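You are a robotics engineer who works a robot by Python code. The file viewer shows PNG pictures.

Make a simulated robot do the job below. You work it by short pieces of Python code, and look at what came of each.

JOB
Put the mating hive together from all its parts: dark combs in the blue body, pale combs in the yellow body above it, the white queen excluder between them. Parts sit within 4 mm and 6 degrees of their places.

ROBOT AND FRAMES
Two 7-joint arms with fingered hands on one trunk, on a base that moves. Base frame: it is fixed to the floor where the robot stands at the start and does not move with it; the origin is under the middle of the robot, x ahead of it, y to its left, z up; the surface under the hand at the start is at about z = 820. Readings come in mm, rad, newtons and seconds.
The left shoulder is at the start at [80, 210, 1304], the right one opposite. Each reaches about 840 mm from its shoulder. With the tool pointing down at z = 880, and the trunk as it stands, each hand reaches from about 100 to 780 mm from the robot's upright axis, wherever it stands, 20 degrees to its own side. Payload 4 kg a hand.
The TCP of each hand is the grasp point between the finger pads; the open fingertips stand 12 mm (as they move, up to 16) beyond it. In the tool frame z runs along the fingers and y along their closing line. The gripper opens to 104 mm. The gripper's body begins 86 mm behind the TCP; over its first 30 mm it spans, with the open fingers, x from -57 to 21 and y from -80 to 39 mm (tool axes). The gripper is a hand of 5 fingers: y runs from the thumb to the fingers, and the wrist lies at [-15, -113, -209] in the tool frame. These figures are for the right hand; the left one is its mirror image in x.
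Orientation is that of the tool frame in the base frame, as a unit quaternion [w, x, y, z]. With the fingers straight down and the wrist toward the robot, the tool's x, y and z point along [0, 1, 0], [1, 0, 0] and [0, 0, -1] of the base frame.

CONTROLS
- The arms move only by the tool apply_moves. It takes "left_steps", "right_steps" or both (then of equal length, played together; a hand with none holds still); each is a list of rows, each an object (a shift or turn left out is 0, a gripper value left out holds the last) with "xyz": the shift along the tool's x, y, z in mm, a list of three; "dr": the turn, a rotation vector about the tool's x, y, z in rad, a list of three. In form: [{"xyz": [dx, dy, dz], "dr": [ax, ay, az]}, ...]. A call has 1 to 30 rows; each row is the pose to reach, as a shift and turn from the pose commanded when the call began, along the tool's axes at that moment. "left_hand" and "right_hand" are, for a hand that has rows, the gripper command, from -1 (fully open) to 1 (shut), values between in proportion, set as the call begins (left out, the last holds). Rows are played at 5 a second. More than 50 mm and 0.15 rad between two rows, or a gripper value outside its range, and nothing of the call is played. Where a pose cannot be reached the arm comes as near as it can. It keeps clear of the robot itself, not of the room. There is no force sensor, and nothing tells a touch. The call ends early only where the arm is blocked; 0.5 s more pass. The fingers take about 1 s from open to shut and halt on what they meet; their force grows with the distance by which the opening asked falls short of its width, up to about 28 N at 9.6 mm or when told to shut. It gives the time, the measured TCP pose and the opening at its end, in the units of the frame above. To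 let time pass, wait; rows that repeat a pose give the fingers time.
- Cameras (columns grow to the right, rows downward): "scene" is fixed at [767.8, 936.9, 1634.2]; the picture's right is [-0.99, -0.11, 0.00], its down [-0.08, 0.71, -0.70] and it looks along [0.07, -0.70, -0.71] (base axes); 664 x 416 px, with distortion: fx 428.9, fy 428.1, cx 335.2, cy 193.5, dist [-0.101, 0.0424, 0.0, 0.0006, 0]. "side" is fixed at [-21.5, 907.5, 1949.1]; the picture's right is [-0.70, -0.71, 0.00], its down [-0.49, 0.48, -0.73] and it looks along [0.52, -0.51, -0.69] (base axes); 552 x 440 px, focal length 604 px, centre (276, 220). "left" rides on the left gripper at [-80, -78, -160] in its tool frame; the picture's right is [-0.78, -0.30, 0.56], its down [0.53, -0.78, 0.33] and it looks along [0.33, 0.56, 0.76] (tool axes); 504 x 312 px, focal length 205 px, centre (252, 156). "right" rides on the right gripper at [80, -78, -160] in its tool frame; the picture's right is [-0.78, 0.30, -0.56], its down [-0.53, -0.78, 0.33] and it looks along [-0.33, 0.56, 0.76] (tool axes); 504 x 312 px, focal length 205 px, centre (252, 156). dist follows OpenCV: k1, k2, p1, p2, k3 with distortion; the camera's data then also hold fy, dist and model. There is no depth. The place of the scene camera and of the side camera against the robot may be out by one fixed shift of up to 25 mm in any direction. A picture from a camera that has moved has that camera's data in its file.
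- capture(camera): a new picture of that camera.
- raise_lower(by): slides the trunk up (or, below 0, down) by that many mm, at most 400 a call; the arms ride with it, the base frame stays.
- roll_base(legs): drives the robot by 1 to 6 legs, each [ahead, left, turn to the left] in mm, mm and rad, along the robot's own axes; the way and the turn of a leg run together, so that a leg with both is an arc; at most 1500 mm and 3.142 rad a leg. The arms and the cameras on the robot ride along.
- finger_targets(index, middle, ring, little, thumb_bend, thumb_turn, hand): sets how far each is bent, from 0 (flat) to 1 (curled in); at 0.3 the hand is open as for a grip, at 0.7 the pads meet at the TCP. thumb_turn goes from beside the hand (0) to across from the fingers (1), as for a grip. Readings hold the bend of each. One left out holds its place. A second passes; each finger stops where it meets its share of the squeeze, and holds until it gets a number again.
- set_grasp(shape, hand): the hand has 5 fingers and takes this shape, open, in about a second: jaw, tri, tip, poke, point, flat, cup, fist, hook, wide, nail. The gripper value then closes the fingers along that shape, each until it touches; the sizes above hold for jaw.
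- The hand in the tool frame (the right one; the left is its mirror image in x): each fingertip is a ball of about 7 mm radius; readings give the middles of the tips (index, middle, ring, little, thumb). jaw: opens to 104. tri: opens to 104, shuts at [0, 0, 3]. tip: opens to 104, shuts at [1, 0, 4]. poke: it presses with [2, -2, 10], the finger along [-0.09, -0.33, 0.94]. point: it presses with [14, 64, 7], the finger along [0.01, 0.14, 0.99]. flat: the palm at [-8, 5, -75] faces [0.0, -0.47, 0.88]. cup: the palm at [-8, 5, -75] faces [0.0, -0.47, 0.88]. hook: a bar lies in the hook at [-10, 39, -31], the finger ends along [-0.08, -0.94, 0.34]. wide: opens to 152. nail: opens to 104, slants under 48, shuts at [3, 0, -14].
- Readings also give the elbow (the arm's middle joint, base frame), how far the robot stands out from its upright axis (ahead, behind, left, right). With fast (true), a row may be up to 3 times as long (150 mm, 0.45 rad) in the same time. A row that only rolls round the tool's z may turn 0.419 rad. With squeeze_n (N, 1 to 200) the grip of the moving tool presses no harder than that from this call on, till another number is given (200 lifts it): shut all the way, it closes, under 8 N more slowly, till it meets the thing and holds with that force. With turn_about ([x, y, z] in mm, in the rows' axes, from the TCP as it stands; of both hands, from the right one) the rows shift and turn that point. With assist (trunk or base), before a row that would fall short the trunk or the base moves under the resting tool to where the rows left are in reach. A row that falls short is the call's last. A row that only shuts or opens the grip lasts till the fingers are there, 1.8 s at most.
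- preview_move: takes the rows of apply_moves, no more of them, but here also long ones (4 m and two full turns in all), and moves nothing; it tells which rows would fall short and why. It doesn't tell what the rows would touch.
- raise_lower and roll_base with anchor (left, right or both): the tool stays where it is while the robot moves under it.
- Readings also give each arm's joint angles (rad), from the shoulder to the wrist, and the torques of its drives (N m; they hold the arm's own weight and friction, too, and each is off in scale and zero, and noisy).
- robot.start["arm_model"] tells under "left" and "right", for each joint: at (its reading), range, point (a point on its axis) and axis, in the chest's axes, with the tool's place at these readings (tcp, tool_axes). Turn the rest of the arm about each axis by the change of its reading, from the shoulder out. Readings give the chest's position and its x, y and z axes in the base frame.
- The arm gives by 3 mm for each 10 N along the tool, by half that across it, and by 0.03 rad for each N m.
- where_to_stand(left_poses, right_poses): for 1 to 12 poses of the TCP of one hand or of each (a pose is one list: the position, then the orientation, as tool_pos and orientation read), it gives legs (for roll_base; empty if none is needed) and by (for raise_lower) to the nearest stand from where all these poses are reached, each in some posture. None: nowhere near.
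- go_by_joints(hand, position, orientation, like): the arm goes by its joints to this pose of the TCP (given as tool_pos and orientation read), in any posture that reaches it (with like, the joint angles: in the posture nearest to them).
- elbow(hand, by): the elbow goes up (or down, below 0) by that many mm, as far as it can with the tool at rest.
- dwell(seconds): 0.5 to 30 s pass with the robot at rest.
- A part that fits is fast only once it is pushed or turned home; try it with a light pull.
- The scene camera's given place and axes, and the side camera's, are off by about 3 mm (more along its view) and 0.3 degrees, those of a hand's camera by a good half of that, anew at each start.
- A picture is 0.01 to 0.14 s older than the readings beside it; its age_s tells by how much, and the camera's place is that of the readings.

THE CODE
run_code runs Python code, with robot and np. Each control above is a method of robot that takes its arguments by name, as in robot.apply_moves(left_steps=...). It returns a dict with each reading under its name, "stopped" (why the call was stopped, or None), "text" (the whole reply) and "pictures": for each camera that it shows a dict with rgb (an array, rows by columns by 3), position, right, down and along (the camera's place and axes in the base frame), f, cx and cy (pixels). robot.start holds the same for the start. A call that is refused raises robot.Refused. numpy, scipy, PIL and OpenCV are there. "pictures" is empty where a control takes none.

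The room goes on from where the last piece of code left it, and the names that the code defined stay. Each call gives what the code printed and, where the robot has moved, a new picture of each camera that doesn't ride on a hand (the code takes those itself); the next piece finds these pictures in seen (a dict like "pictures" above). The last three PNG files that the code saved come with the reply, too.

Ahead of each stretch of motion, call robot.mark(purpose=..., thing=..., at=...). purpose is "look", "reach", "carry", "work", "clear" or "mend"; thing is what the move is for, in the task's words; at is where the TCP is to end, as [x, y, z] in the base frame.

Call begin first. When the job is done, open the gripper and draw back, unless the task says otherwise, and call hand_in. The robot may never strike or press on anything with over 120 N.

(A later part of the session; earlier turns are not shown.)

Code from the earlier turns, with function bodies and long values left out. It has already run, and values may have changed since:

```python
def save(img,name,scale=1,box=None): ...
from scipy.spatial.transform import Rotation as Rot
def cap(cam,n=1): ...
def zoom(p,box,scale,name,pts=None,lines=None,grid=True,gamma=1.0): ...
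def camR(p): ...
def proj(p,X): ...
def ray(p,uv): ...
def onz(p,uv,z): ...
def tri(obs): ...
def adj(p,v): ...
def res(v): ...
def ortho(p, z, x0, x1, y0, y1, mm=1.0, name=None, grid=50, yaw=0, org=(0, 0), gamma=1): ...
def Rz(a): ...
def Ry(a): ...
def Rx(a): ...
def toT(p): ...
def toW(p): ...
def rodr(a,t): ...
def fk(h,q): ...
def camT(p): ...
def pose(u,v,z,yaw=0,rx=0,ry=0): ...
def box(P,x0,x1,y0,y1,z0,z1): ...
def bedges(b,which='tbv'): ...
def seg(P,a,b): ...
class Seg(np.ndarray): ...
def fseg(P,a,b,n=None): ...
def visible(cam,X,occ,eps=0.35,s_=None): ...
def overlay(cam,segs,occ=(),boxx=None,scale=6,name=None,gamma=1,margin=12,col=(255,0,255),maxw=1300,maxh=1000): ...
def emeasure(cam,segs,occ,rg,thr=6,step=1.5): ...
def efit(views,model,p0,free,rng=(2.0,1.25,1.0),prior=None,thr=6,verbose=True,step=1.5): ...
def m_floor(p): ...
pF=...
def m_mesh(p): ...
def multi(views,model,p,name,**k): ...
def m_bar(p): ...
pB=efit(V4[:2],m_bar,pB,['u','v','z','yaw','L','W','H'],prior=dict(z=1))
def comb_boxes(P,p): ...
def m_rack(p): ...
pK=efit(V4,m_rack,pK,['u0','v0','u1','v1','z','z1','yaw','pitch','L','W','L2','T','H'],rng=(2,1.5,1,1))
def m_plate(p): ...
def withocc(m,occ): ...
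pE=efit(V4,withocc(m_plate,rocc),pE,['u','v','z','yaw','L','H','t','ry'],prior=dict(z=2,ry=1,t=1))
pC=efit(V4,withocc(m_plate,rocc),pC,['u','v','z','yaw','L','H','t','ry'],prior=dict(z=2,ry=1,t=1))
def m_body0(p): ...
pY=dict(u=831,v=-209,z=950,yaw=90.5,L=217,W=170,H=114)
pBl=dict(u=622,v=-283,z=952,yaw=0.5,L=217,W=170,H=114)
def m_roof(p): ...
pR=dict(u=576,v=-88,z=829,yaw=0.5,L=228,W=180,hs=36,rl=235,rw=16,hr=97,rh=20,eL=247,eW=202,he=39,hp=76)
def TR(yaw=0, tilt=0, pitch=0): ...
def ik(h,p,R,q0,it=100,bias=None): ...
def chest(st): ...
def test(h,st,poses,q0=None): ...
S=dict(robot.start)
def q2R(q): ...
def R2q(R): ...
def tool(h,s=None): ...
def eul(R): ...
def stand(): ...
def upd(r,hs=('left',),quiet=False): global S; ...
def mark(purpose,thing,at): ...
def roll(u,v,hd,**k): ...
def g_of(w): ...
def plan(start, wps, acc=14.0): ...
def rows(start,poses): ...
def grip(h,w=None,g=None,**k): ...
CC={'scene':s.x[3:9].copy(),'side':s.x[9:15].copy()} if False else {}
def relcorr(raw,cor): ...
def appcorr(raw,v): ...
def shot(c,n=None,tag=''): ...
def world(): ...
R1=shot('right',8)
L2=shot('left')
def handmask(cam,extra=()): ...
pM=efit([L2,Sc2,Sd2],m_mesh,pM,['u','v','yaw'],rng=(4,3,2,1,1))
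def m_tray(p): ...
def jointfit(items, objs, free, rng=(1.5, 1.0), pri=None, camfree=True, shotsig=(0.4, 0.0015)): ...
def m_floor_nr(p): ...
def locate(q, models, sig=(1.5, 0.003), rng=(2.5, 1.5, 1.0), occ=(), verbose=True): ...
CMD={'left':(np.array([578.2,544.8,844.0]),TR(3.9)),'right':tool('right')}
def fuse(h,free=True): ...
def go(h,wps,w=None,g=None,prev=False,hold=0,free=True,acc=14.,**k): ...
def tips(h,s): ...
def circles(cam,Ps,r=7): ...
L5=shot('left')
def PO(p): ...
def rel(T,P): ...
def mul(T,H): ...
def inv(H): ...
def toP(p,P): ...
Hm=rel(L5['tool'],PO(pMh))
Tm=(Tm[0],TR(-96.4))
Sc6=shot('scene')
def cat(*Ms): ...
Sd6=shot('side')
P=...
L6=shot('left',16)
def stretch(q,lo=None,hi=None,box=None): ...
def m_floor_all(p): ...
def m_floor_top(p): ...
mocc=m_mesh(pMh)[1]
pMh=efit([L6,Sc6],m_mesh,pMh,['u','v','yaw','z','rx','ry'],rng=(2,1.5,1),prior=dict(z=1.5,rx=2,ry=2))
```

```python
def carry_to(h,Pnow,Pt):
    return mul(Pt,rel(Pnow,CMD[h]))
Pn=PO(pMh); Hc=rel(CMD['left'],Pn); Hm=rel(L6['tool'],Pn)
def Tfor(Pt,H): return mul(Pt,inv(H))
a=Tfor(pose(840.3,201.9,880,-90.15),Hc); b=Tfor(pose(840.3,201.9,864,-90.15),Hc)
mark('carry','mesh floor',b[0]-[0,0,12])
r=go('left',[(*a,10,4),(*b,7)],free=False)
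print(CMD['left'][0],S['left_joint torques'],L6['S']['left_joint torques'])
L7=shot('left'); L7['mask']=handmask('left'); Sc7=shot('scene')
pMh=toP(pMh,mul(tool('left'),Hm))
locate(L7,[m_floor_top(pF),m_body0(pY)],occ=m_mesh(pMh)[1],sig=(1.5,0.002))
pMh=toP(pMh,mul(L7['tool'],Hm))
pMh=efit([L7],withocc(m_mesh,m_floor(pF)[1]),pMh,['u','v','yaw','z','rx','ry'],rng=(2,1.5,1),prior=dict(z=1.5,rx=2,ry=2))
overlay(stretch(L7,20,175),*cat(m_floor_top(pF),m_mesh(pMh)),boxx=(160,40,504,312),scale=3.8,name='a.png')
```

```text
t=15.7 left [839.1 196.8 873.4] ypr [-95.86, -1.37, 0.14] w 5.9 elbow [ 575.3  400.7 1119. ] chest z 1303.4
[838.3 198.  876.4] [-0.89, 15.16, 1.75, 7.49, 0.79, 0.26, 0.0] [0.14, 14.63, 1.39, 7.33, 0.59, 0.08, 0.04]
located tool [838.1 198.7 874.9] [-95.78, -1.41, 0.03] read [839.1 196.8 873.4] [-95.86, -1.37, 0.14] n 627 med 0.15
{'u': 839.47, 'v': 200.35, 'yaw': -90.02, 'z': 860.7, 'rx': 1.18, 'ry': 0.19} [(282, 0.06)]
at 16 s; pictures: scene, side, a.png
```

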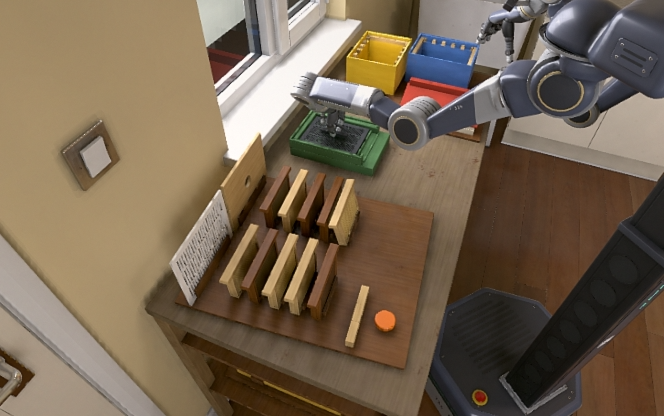

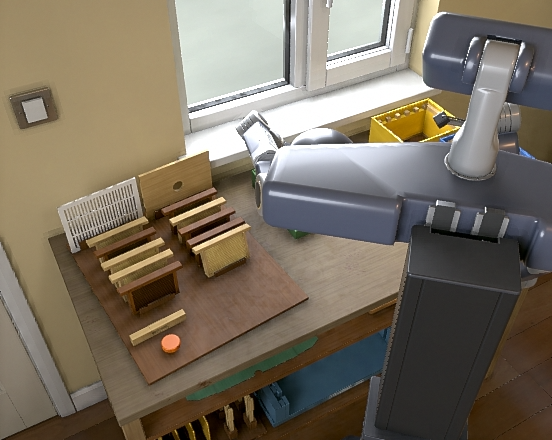

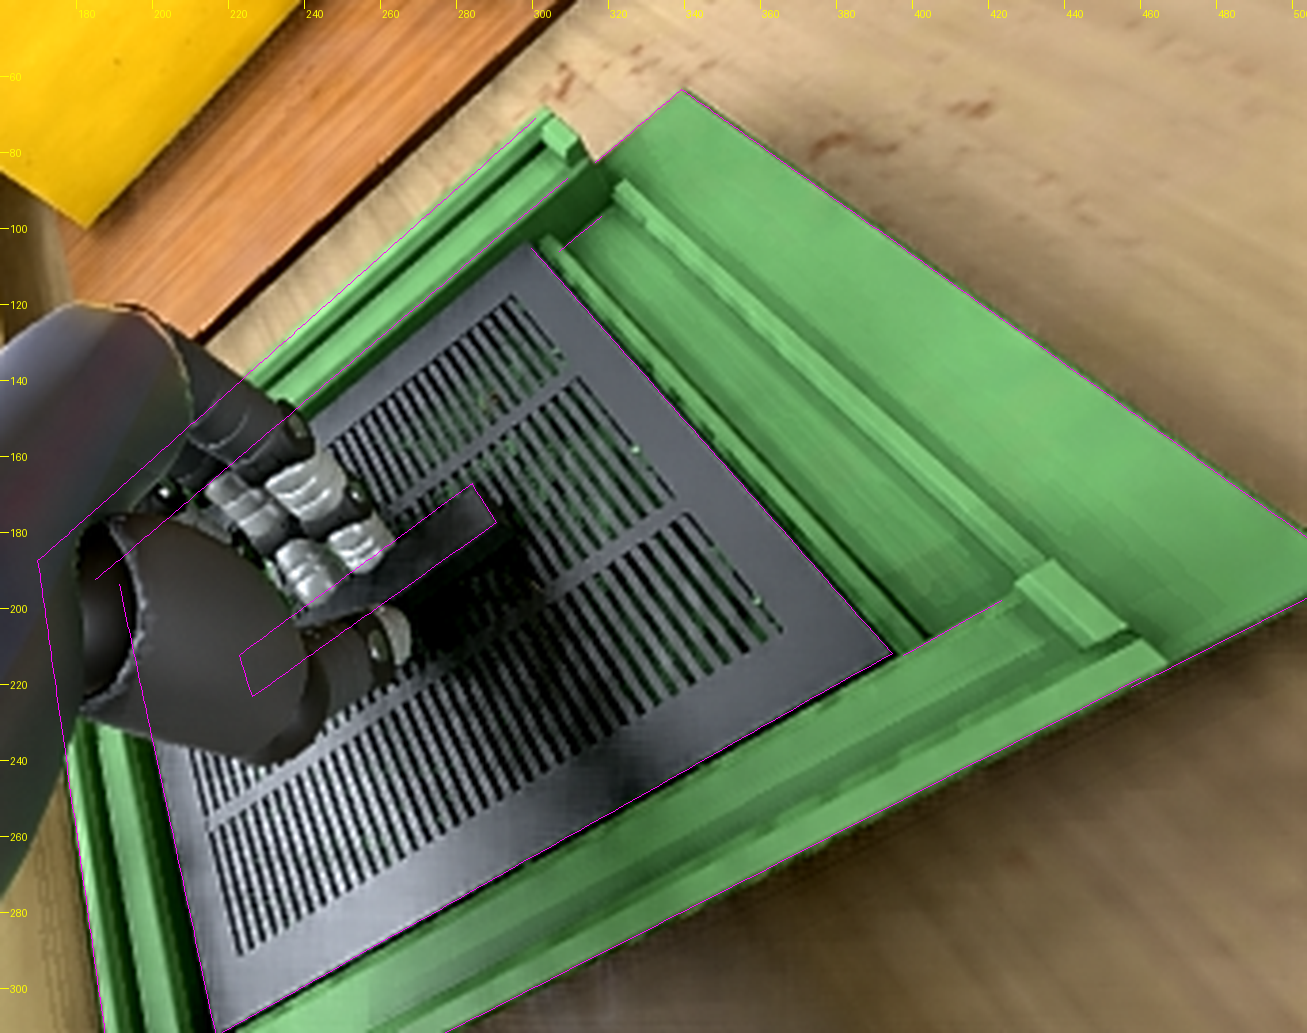

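```python
c,Rc=CMD['left']
r=go('left',[(c+[0.8,0.8,-9.8],Rc,5)],free=False)
print(CMD['left'][0],S['left_joint torques'])
L8=shot('left'); L8['mask']=handmask('left')
pMh=toP(pMh,mul(tool('left'),Hm))
locate(L8,[m_floor_top(pF),m_body0(pY)],occ=m_mesh(pMh)[1],sig=(1.5,0.002))
pMh=toP(pMh,mul(L8['tool'],Hm))
pMh=efit([L8],withocc(m_mesh,m_floor(pF)[1]),pMh,['u','v','yaw','z','rx','ry'],rng=(2,1.5,1),prior=dict(z=1.5,rx=2,ry=2))
zoom(stretch(L8,20,175),(160,40,504,312),3.8,'a.png')
```

```text
t=16.6 left [839.1 197.8 866.3] ypr [-95.86, -1.37, 0.14] w 5.9 elbow [ 578.1  399.3 1120.4] chest z 1303.5
[839.1 198.8 866.6] [0.45, 15.42, 1.79, 7.32, 0.55, 0.47, -0.1]
located tool [837.9 198.  867.1] [-95.77, -1.29, -0.08] read [839.1 197.8 866.3] [-95.86, -1.37, 0.14] n 630 med 0.14
{'u': 839.97, 'v': 199.1, 'yaw': -90.13, 'z': 853.24, 'rx': 0.56, 'ry': 0.04} [(259, 0.07)]
at 17 s; pictures: scene, side, a.png
```

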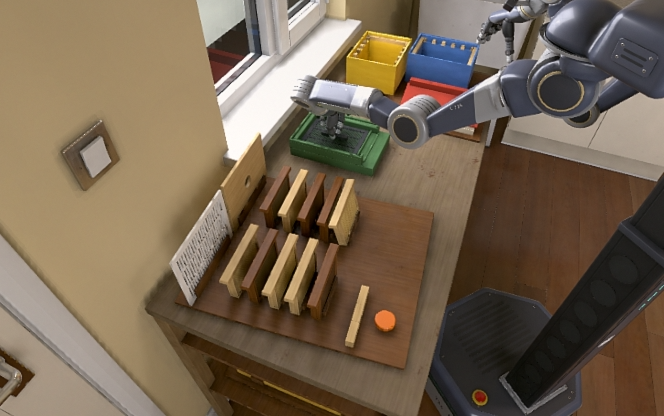

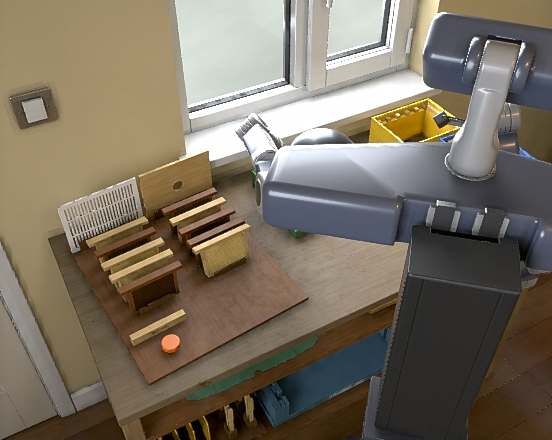

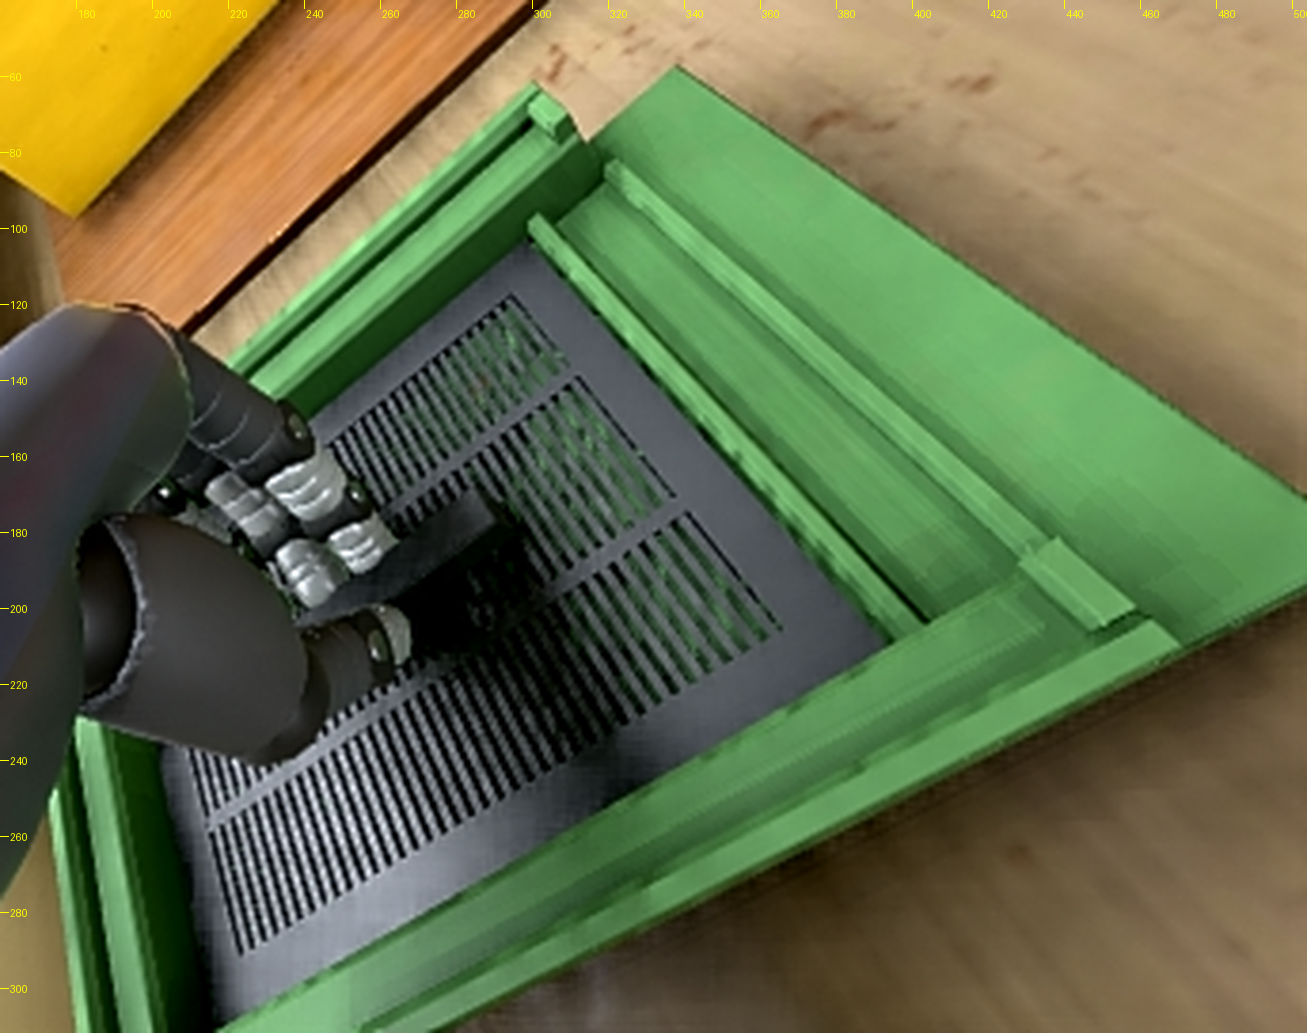

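```python
def onplane(cam,uv,p0,n):
    d=ray(cam,uv); return cam['position']+d*((np.array(p0,float)-cam['position'])@n)/(d@n)
vr=pF['v']-pF['iw']/2
for nm,uv in dict(in_top_far=(298.7,98.2),in_top_near=(301.8,96.1),in_base=(306.5,98.7),out_top_far=(319.2,84.2),out_top_near=(322.4,81.8),out_base=(320.5,88)).items():
    print(nm,onplane(L8,uv,(0,vr,0),np.array([0,1.,0]))-[pF['u'],0,0])
def toolcam(q):
    c=appcorr(q['raw'],CC[q['cam']]); p,R=tool(q['cam'],q['S']); c['position']=R.T@(c['position']-p)
    for k in('right','down','along'): c[k]=R.T@c[k]
    return c
ex=np.array([1.,0,0])
for nm,q,pts in [('w35',L2,[(248.5,155),(232.5,139),(262.7,224.3)]),('w6',L5,[(253.5,167),(236.7,149.3),(258,207.7)])]:
    c=toolcam(q); print(nm,[onplane(c,uv,(x,0,0),ex) for uv,x in zip(pts,(-14,-15,-9))],q['S']['left_fingertips'])
```

```text
in_top_far [-85.5 134.6 859.2]
in_top_near [-89.2 134.6 858.5]
in_base [-91.7 134.6 850.7]
out_top_far [-109.7  134.6  855.2]
out_top_near [-113.5  134.6  854.9]
out_base [-109.1  134.6  849.4]
w35 [array([-14. ,  31.6, -13. ]), array([-15. ,  39.5, -35.2]), array([ -9. , -35.3, -20.9])] [[-6.1, 25.1, 3.4], [11.2, 25.0, 3.8], [27.1, 26.1, -0.5], [43.4, 27.7, -12.0], [-0.2, -26.3, 3.0]]
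w6 [array([-14. ,  15.8, -13.3]), array([-15. ,  26. , -35.4]), array([ -9. , -23.7, -21.1])] [[-7.3, 10.4, 4.2], [10.5, 8.9, 4.2], [27.6, 7.6, -0.2], [42.9, 6.8, -11.7], [-1.0, -10.5, 1.8]]
at 17 s; pictures: none, as the robot has not moved
```

```python
pF.update(r1=-88.8,h1=857.5,r0=-112.5,h0=853.5)
overlay(R1,*m_floor_all(pF),boxx=(0,55,70,125),scale=12,name='a.png')
overlay(stretch(L8,20,175),*m_floor_all(pF),boxx=(280,55,480,235),scale=6,name='b.png')
def hand_spheres(h,w):
    t=w/2+7; Sp=[]
    for x,z0 in[(-6,4),(11,4),(27,0),(43,-12)]:
        pts=np.array([(x,t,z0+3),(x,t+6,z0-14),(x,min(t+16,60),z0-36),(x,22,-75)])
        for i in range(3):
            for f in np.linspace(0,1,5)[:-1]: Sp.append((*(pts[i]+f*(pts[i+1]-pts[i])),7+i))
    pts=np.array([(0,-t-1,6),(0,-t-12,-18),(0,-max(t+14,40),-50),(0,-40,-95)])
    for i in range(3):
        for f in np.linspace(0,1,5)[:-1]: Sp.append((*(pts[i]+f*(pts[i+1]-pts[i])),8+i*4))
    for x in(0,18,36):
        for f in np.linspace(0,1,4): Sp.append((x,15-55*f,-78-50*f,20))
    Sp+=[(15,-70,-153,42),(15,-92,-181,44),(15,-113,-209,58),(-80,-78,-160,22),(-55,-80,-165,14)]
    Sp=np.array(Sp,float)
    if h=='right': Sp[:,0]*=-1
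    return Sp
def boxdist(X,b):
    o,R,lo,hi=b; a=(X-o)@R; d=np.maximum(lo-a,a-hi); return np.linalg.norm(np.maximum(d,0),axis=1)+np.minimum(d.max(1),0)
def boxpts(b,st=8):
    o,R,lo,hi=b; g=[np.linspace(lo[i],hi[i],max(2,int((hi[i]-lo[i])/st)+1)) for i in range(3)]
    X=np.array(np.meshgrid(*g)).reshape(3,-1).T; k=((X==lo)|(X==hi)).sum(1)>=1; return X[k]@R.T+o
I0=pose(0,0,0)
FIX={'table':[box(I0,419,1020,-520,880,780,819.5)],'sill':[box(I0,974,1150,-425,470,915,938)],'wall':[box(I0,1018,1100,470,2000,0,2500),box(I0,1018,1100,-2000,2000,0,930),box(I0,1018,1100,-2000,-425,0,2500),box(I0,1110,1200,-500,500,0,2500)]}
def clear(h,P,w,obst,load=None,skip=(0,0)):
    # load: boxes in the tool frame; prints the least clearance per obstacle along the rows
    Sp=hand_spheres(h,w); Lp=np.concatenate([boxpts(b) for b in load]) if load else None; best={}
    PP=[]
    for i in range(len(P)-1):
        for f in(0,.5): PP.append((i+f,P[i][0]+f*(P[i+1][0]-P[i][0]),P[i][1]@Rot.from_rotvec(f*Rot.from_matrix(P[i][1].T@P[i+1][1]).as_rotvec()).as_matrix()))
    PP.append((len(P)-1,*P[-1]))
    for i,p,R in PP:
        if i<skip[0] or i>len(P)-1-skip[1]: continue
        for n,bs in obst.items():
            for kind,X,r_ in[('hand',Sp[:,:3]@R.T+p,Sp[:,3])]+([('load',Lp@R.T+p,0)] if load else []):
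                d=min((boxdist(X,b)-r_).min() for b in bs)
                if d<best.get((n,kind),(1e9,))[0]: best[(n,kind)]=(d,i)
    print(len(P),'rows; clearance:',{k:(round(float(v[0]),1),v[1]) for k,v in best.items() if v[0]<45})
def obst(**extra):
    d=dict(FIX,floor=m_floor(pF)[1],rack=m_rack(pK)[1],plates=m_plate(pE)[1]+m_plate(pC)[1],roof=m_roof(pR)[1]+[box(PO(pR),-124,124,-105,105,0,55)],yellow=m_body0(pY)[1],blue=m_body0(pBl)[1],plug=[box(I0,510,552,680,722,827,847)])
    d.update(extra); return {k:v for k,v in d.items() if v}
c=CMD['left'][0]
wp=[(c+[0,0,110],CMD['left'][1],30,60),((660,400,1000),TR(-35),42,100),((586,700,950),TR(-0.6),42,60),((585.7,709,885),TR(-0.6),28)]
clear('left',plan(CMD['left'],wp),32,obst())
go('left',wp,prev=True);
```

```text
22 rows; clearance: {('table', 'hand'): (42.3, 0), ('floor', 'hand'): (13.3, 0), ('rack', 'hand'): (22.2, 21), ('plug', 'hand'): (25.4, 21)}
22 rows; every row is in reach
left fingertips at the last pose, as now bent (base frame): [[761.0, 516.0, 880.0], [764.0, 532.0, 881.0], [768.0, 548.0, 883.0], [771.0, 563.0, 896.0], [742.0, 527.0, 882.0]]
at 17 s; pictures: scene, side, a.png, b.png
```

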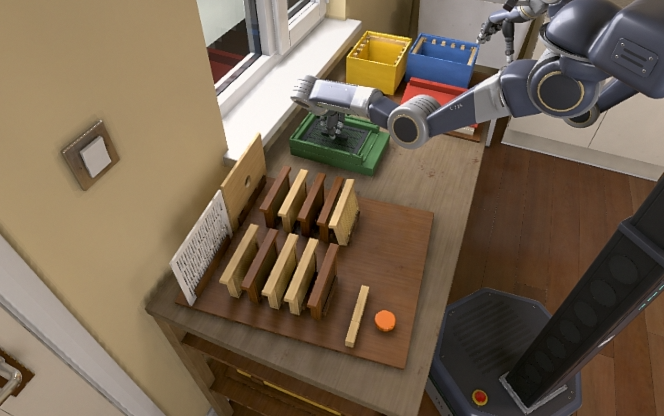

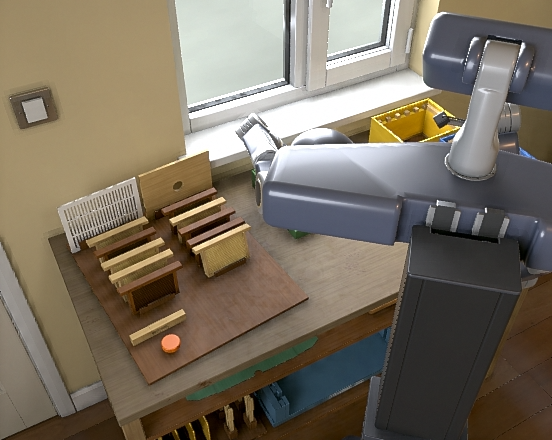

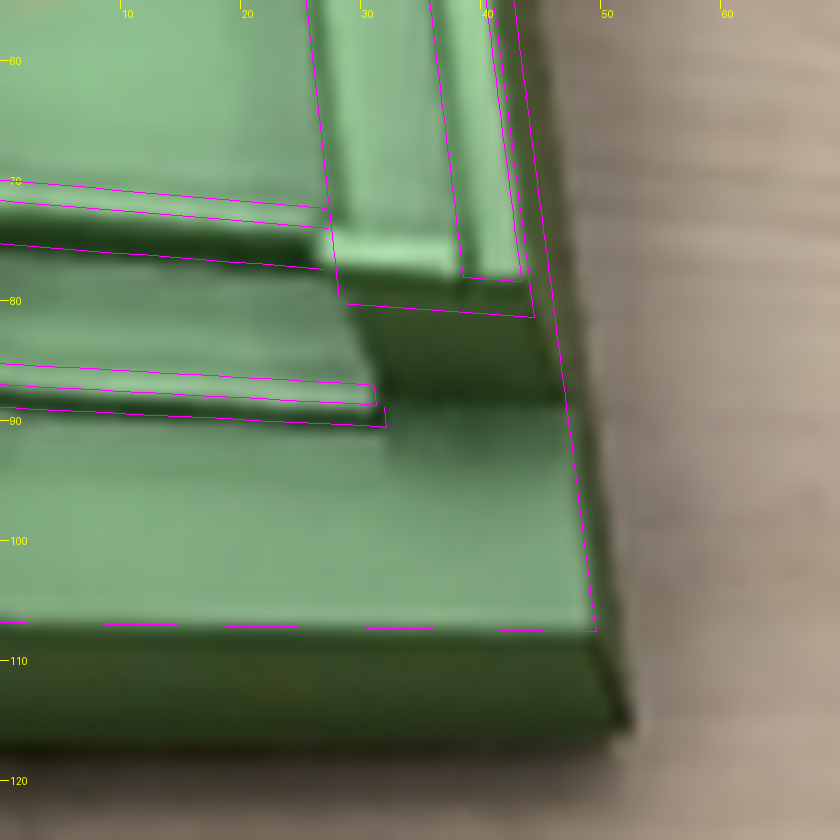

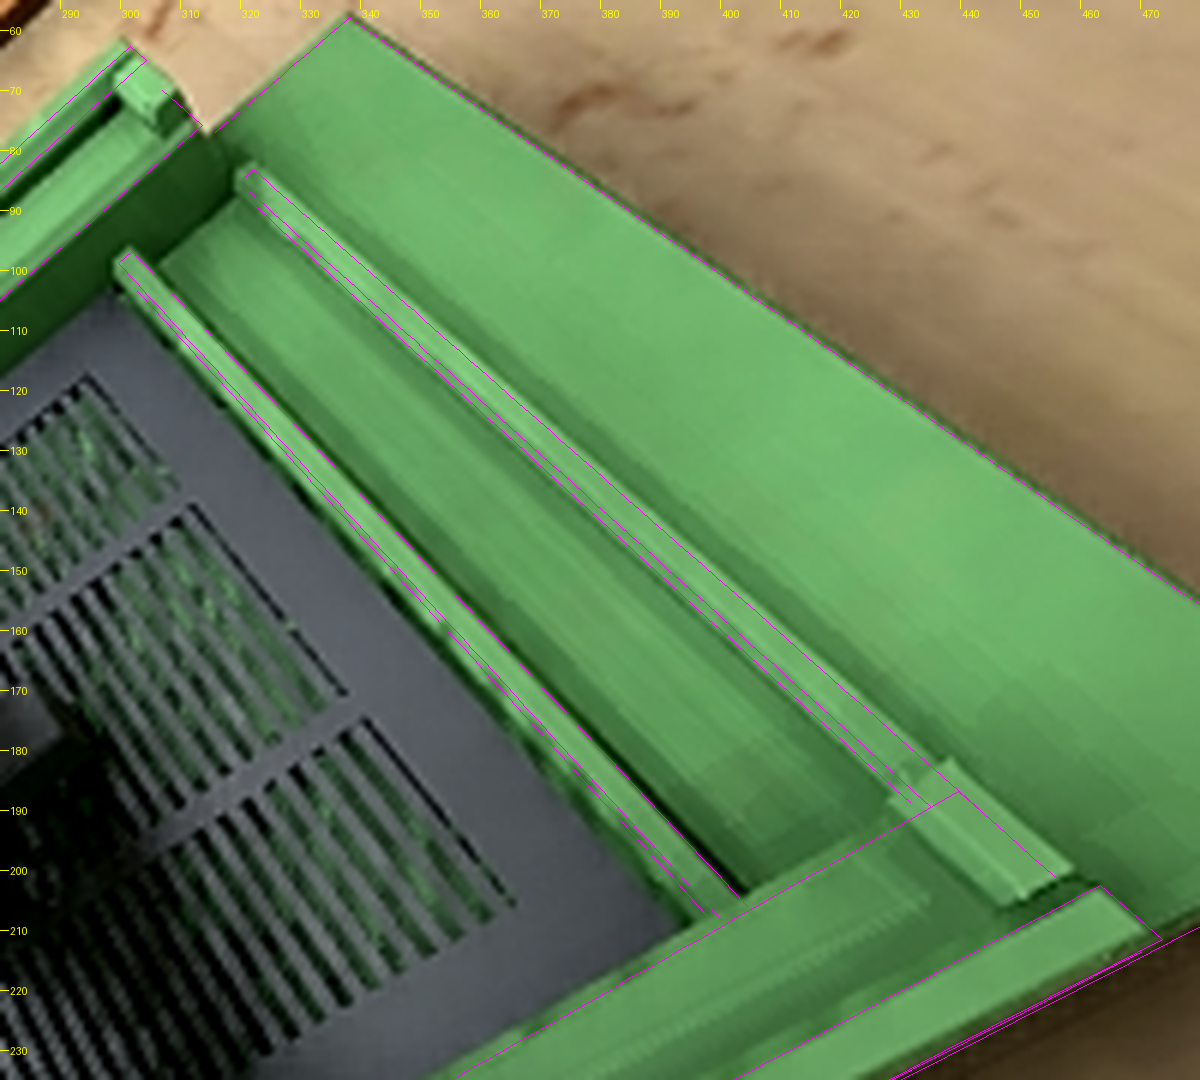

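```python
def m_comb(p):
    P=PO(p); t,b=comb_boxes(P,pK); L,w,T,H,l=pK['L']/2,pK['W']/2,pK['T'],pK['H'],pK['L2']/2
    S_=bedges(t,'t')+[fseg(P,(-w,L,-T),(w,L,-T),(0,1,0)),fseg(P,(-w,-L,-T),(w,-L,-T),(0,-1,0)),fseg(P,(-w,l,-T),(-w,L,-T),(-1,0,0)),fseg(P,(-w,-l,-T),(-w,-L,-T),(-1,0,0)),
      fseg(P,(-w,L,0),(-w,L,-T)),fseg(P,(-w,-L,0),(-w,-L,-T)),
      fseg(P,(-w,l,-T),(-w,l,-H)),fseg(P,(-w,-l,-T),(-w,-l,-H)),fseg(P,(w,l,-T),(w,l,-H)),fseg(P,(w,-l,-T),(w,-l,-H)),fseg(P,(-w,l,-H),(w,l,-H)),fseg(P,(-w,-l,-H),(w,-l,-H))]
    return S_,[t,b]
def rackpose(r,i):
    P=pose(pK['u%d'%r],pK['v%d'%r],pK['z'],pK['yaw']); o=P[0]+P[1]@[i*pK['pitch'],0,0]; return dict(u=o[0],v=o[1],z=o[2],yaw=pK['yaw'],rx=0,ry=0)
pK['gone']=[(0,0)]
k00=dict(rackpose(0,0),u=708,v=489.8,z=915,ry=13)
k00=efit([Sc6,Sd6],withocc(m_comb,m_rack(pK)[1]),k00,['u','v','z','yaw','ry'],prior=dict(z=2,yaw=1,ry=3))
mark('clear','mesh floor',CMD['left'][0]+[0,0,100])
r=grip('left',w=32)
c=CMD['left'][0]
hov=np.array([k00['u']-23,k00['v']-5,955])
wp=[(c+[0,0,110],CMD['left'][1],30,60),(hov+[10,-50,40],TR(-8),42,50),(hov,TR(5.2),25)]
clear('left',plan(CMD['left'],wp),32,obst())
mark('mend','pale comb',hov)
r=go('left',wp)
print(S['left_fingertips'])
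L9=shot('left'); L9['mask']=handmask('left'); Sc9=shot('scene')
locate(L9,[m_rack(pK),m_floor_nr(pF)],occ=m_comb(k00)[1]); print(CMD['left'][0])
k00=efit([L9,Sc6,Sd6],withocc(m_comb,m_rack(pK)[1]),k00,['u','v','z','yaw','ry'],prior=dict(z=2,yaw=1,ry=3))
overlay(L9,*cat(m_comb(k00),m_rack(pK),m_floor(pF)),boxx=(0,0,504,312),scale=2.8,name='a.png')
pMf=dict(pM,u=839.8,v=201.5,z=851.5,yaw=-90.1,rx=0,ry=0)
overlay(Sc9,*cat(m_mesh(pMf),([],m_floor(pF)[1])),name='b.png',margin=20)
```

```text
{'u': 706.75, 'v': 489.68, 'z': 915.77, 'yaw': 5.12, 'ry': 13.2} [(107, 0.1), (124, 0.11)]
t=17.9 left [839.2 199.1 866.2] ypr [-95.86, -1.37, 0.14] w 32.3 elbow [ 578.8  402.5 1119.7] chest z 1303.4
[[-6.2, 23.0, 4.4], [11.1, 23.2, 3.6], [27.9, 24.2, 0.4], [42.3, 25.2, -11.7], [0.1, -23.3, 3.7]]
20 rows; clearance: {('table', 'hand'): (41.9, 0), ('floor', 'hand'): (12.9, 0), ('rack', 'hand'): (30.2, 19)}
t=22.3 left [680.6 482.8 955.3] ypr [5.47, 0.01, 0.16] w 32.4 elbow [ 314.7  448.3 1005.3] chest z 1302.7
[[-6.2, 23.0, 4.4], [11.1, 23.2, 3.6], [27.9, 24.2, 0.4], [42.3, 25.2, -11.7], [-0.8, -25.9, 3.2]]
located tool [680.9 483.6 957.3] [5.65, 0.04, 0.39] read [680.6 482.8 955.3] [5.47, 0.01, 0.16] n 770 med 0.13
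[683.  484.2 955.1]
{'u': 707.06, 'v': 489.07, 'z': 915.44, 'yaw': 5.18, 'ry': 13.18} [(139, 0.09), (107, 0.14), (123, 0.13)]
at 22 s; pictures: scene, side, a.png, b.png
```

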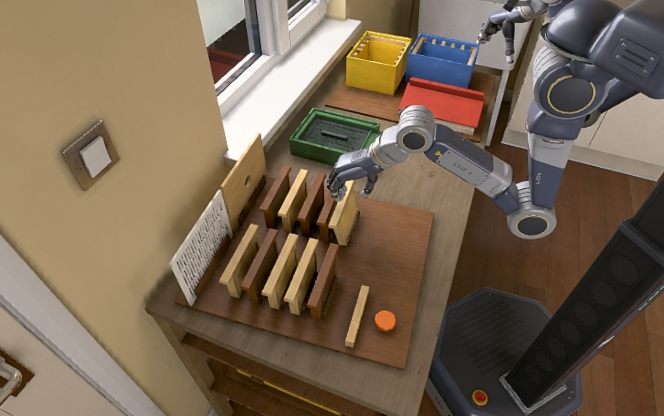

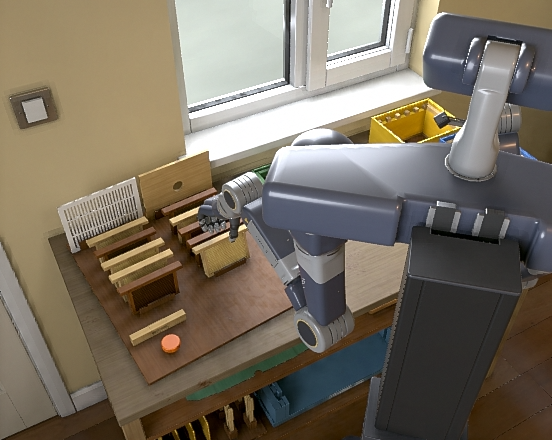

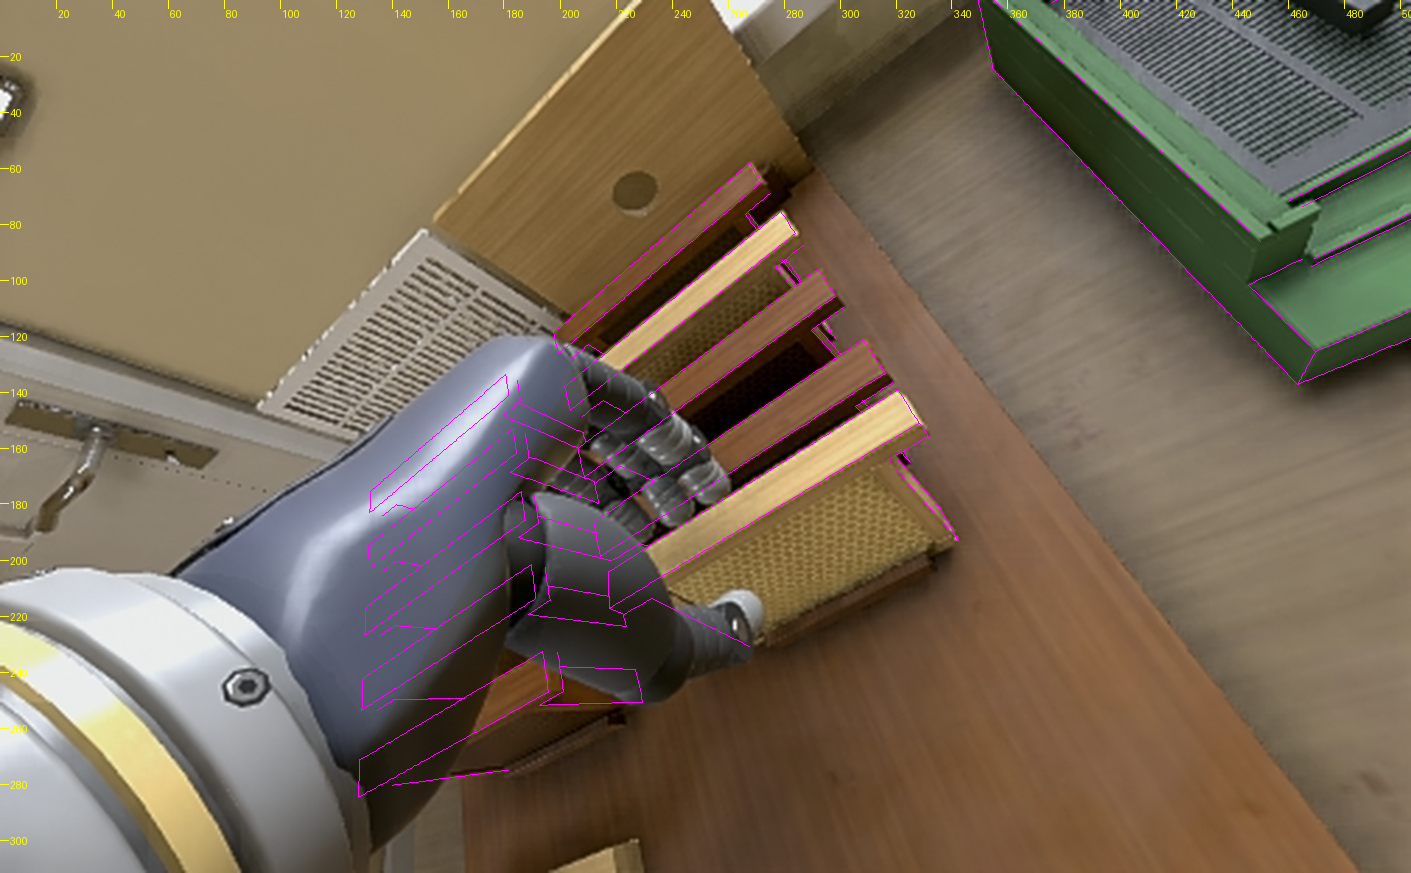

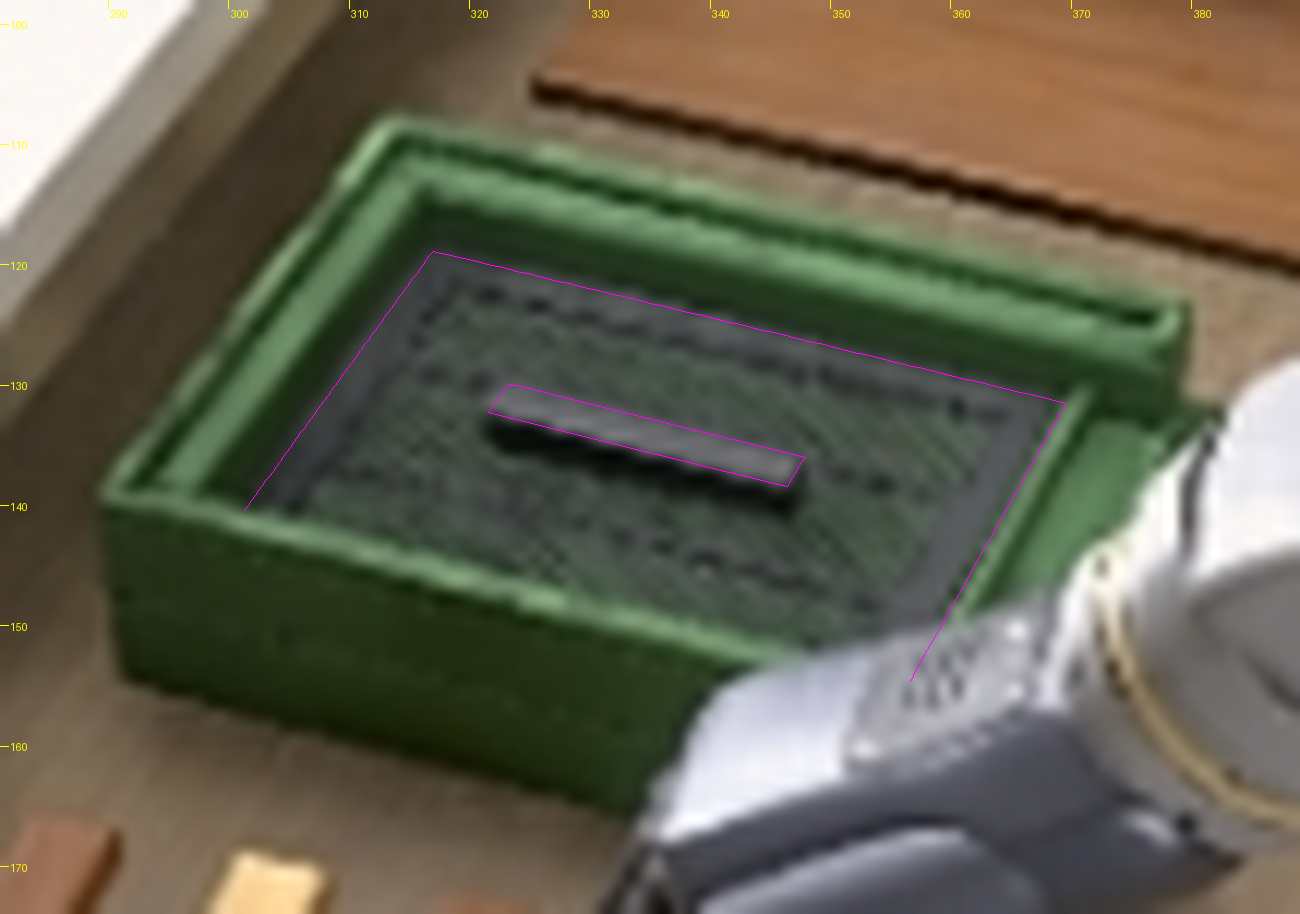

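```python
def fuse_loc(q,k=0.5):
    h=q['cam']; p,R=q['tool']; c,Rc=CMD[h]; CMD[h]=(c+k*(p-[0,0,0.9]-c),Rot.from_rotvec(k*0.5*Rot.from_matrix(R@Rc.T).as_rotvec()).as_matrix()@Rc)
fuse_loc(L9)
d=Rz(np.radians(5.15))@[1,0,0]
a=np.array([707.06,489.07,0])+d*(5-23.2)+[0,-2.5,928.0]; b=a-d*19.5+[0,0,0.6]
mark('mend','pale comb',b)
r=go('left',[(a+[0,0,8],TR(5.15),14,4),(a,TR(5.15),6,0.5),(b,TR(5.15),5)],free=False)
Sc10=shot('scene'); print(S['left_joint torques'],L9['S']['left_joint torques'])
overlay(Sc10,*m_comb(rackpose(0,0)),boxx=(290,150,390,260),scale=8,name='a.png')
```

```text
t=24.2 left [669.4 483.3 929.7] ypr [5.4, -0.43, -0.21] w 33.0 elbow [ 282.1  445.5 1013.3] chest z 1302.8
[-0.41, 2.78, -0.17, 6.05, 0.09, 0.55, 0.05] [-0.21, 3.83, 0.47, 7.36, -0.02, 0.95, -0.05]
at 24 s; pictures: scene, side, a.png
```

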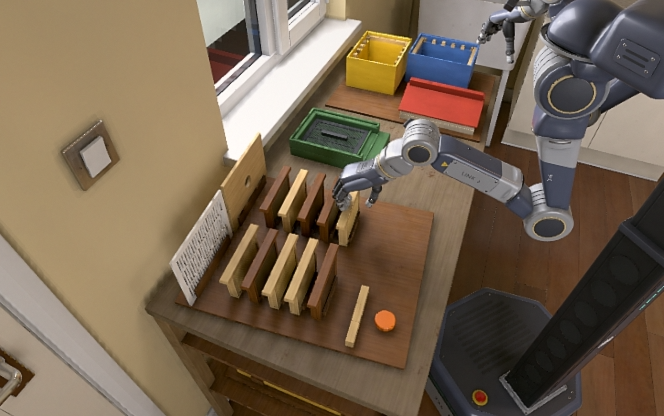

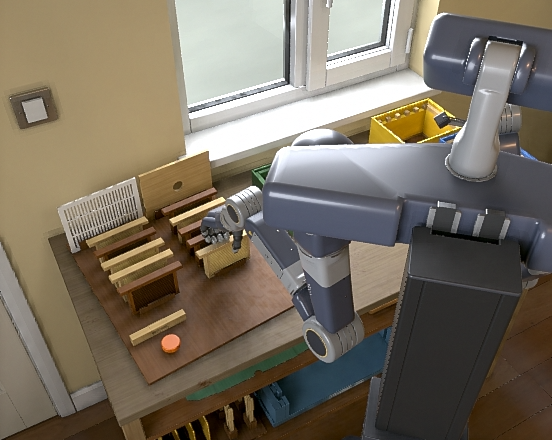

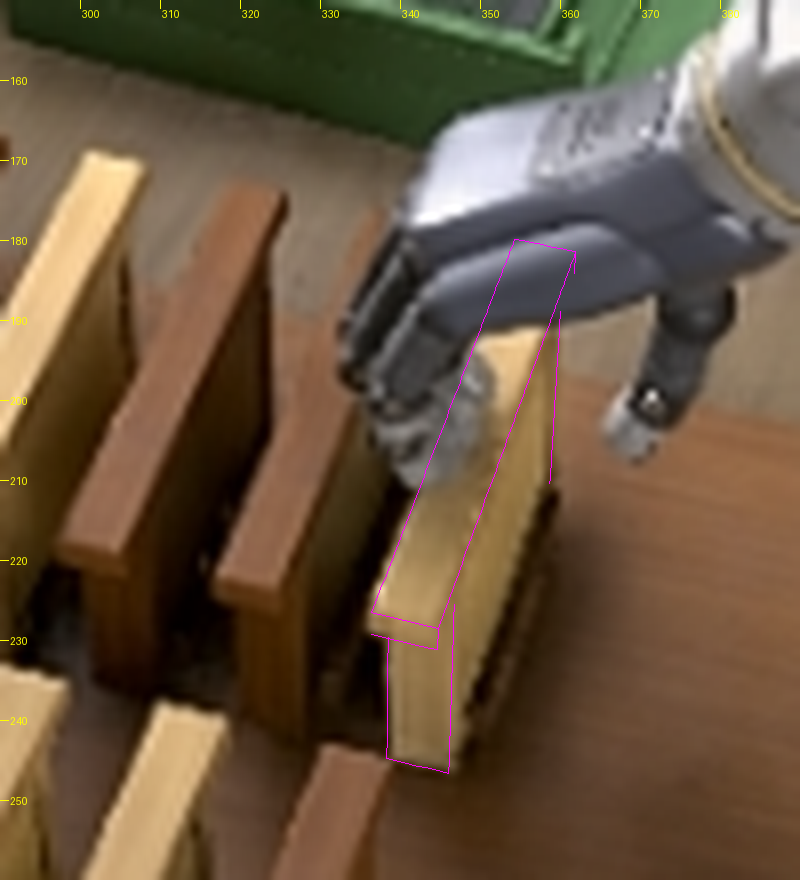

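```python
pK['gone']=[]
c=CMD['left'][0]
gB=np.array([585.7,710.0,849.5])
wp=[(c+[0,0,45],CMD['left'][1],25,25),((592,690,960),TR(-0.6),42,60),(gB+[0,0,28],TR(-0.6),28)]
clear('left',plan(CMD['left'],wp),32,obst(),skip=(2,0))
mark('reach','entrance bar',gB)
r=go('left',wp)
L10=shot('left'); L10['mask']=handmask('left'); Sc10=shot('scene'); Sd10=shot('side')
locate(L10,[m_rack(pK)]); print(CMD['left'][0])
q=efit([L10,Sc10,Sd10],m_bar,pB,['u','v','yaw','z'],prior=dict(z=1))
overlay(L10,*cat(m_bar(pB),m_rack(pK)),boxx=(0,0,504,312),scale=2.8,name='a.png')
```

```text
11 rows; clearance: {('table', 'hand'): (44.0, 10), ('rack', 'hand'): (21.5, 9.5), ('plug', 'hand'): (18.4, 10)}
t=26.7 left [585.6 710.3 876. ] ypr [-0.56, 0.23, -0.11] w 32.4 elbow [ 372.8  453.9 1003.8] chest z 1303.9
located tool [586.4 710.  874.9] [-0.45, -0.0, -0.03] read [585.6 710.3 876. ] [-0.56, 0.23, -0.11] n 1035 med 0.15
[585.7 710.1 877.1]
{'u': 587.04, 'v': 709.24, 'yaw': 6.04, 'z': 828.33} [(138, 0.19), (87, 0.37), (116, 0.23)]
at 27 s; pictures: scene, side, a.png
```

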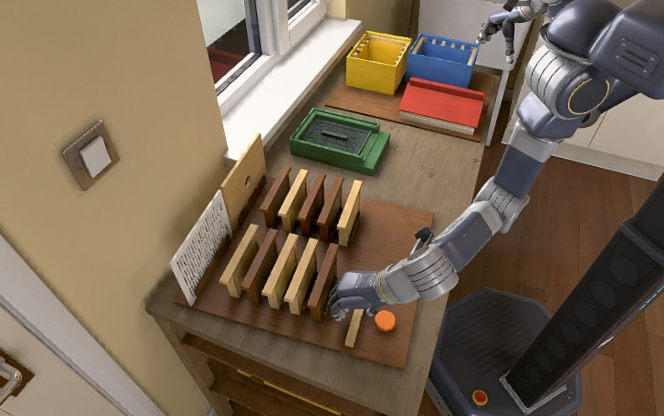

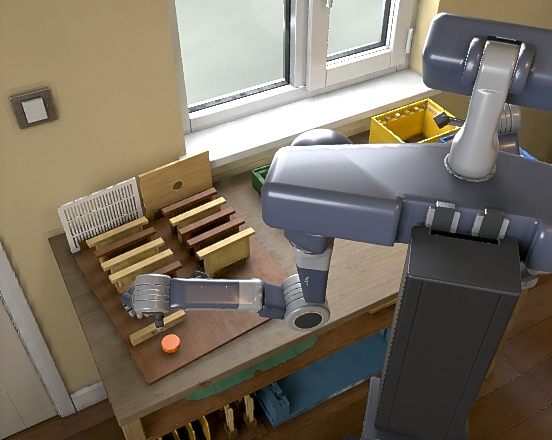

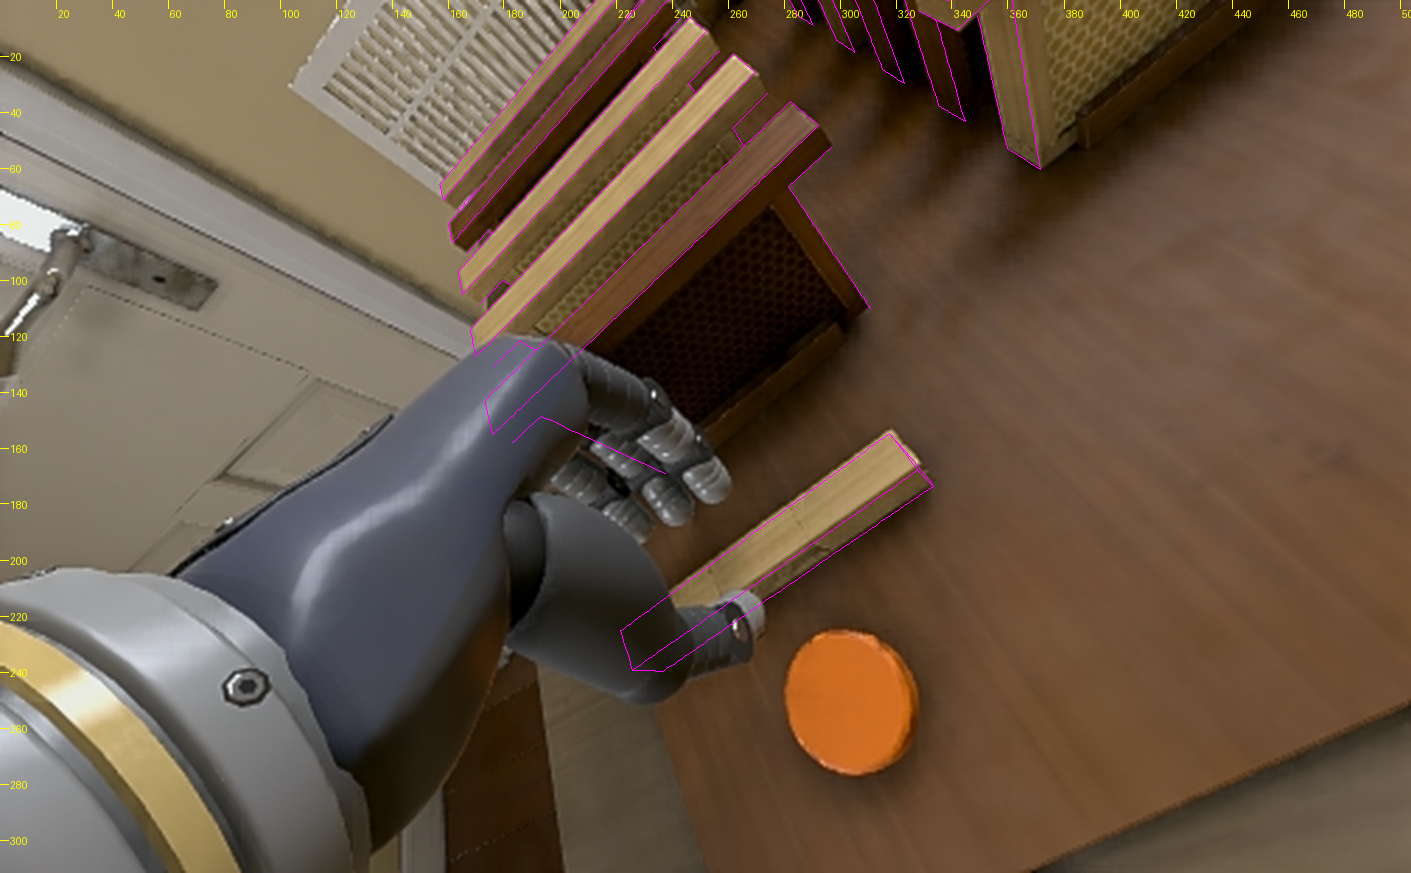

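```python
fuse_loc(L10,0.3)
pB.update(u=586.4,v=710,yaw=5.5,z=828.2,rx=0,ry=0)
gB=np.array([587.3,710.0,850.5])
mark('reach','entrance bar',gB)
r=go('left',[(gB,TR(-0.5),12)],w=27)
r=grip('left',g=1,squeeze_n=18)
L11=shot('left'); L11['mask']=handmask('left')
locate(L11,[m_rack(pK)]); print(CMD['left'][0])
pBh=efit([L11],m_bar,pB,['u','v','yaw','z','rx','ry'],prior=dict(z=1,rx=1,ry=2),rng=(3,2,1,1))
overlay(L11,*m_bar(pBh),boxx=(200,110,400,280),scale=6,name='a.png')
```

```text
t=27.6 left [585.3 708.8 850.7] ypr [-0.47, 0.23, -0.11] w 28.0 elbow [ 368.4  449.7 1004.9] chest z 1303.9
t=29.1 left [585.3 708.9 851.1] ypr [-0.47, 0.16, -0.02] w 12.0 elbow [ 368.4  449.7 1004.9] chest z 1303.9
[[-5.0, 13.8, 4.1], [11.2, 12.0, 4.8], [27.4, 8.8, -0.1], [42.7, 8.5, -12.2], [-1.2, -14.2, 1.8]]
located tool [583.3 709.1 851.8] [-0.44, 0.27, 0.03] read [585.3 708.9 851.1] [-0.47, 0.16, -0.02] n 831 med 0.12
[586.8 709.7 850.5]
{'u': 583.05, 'v': 706.23, 'yaw': 10.68, 'z': 829.81, 'rx': -0.77, 'ry': 4.13} [(130, 0.05)]
at 29 s; pictures: scene, side, a.png
```

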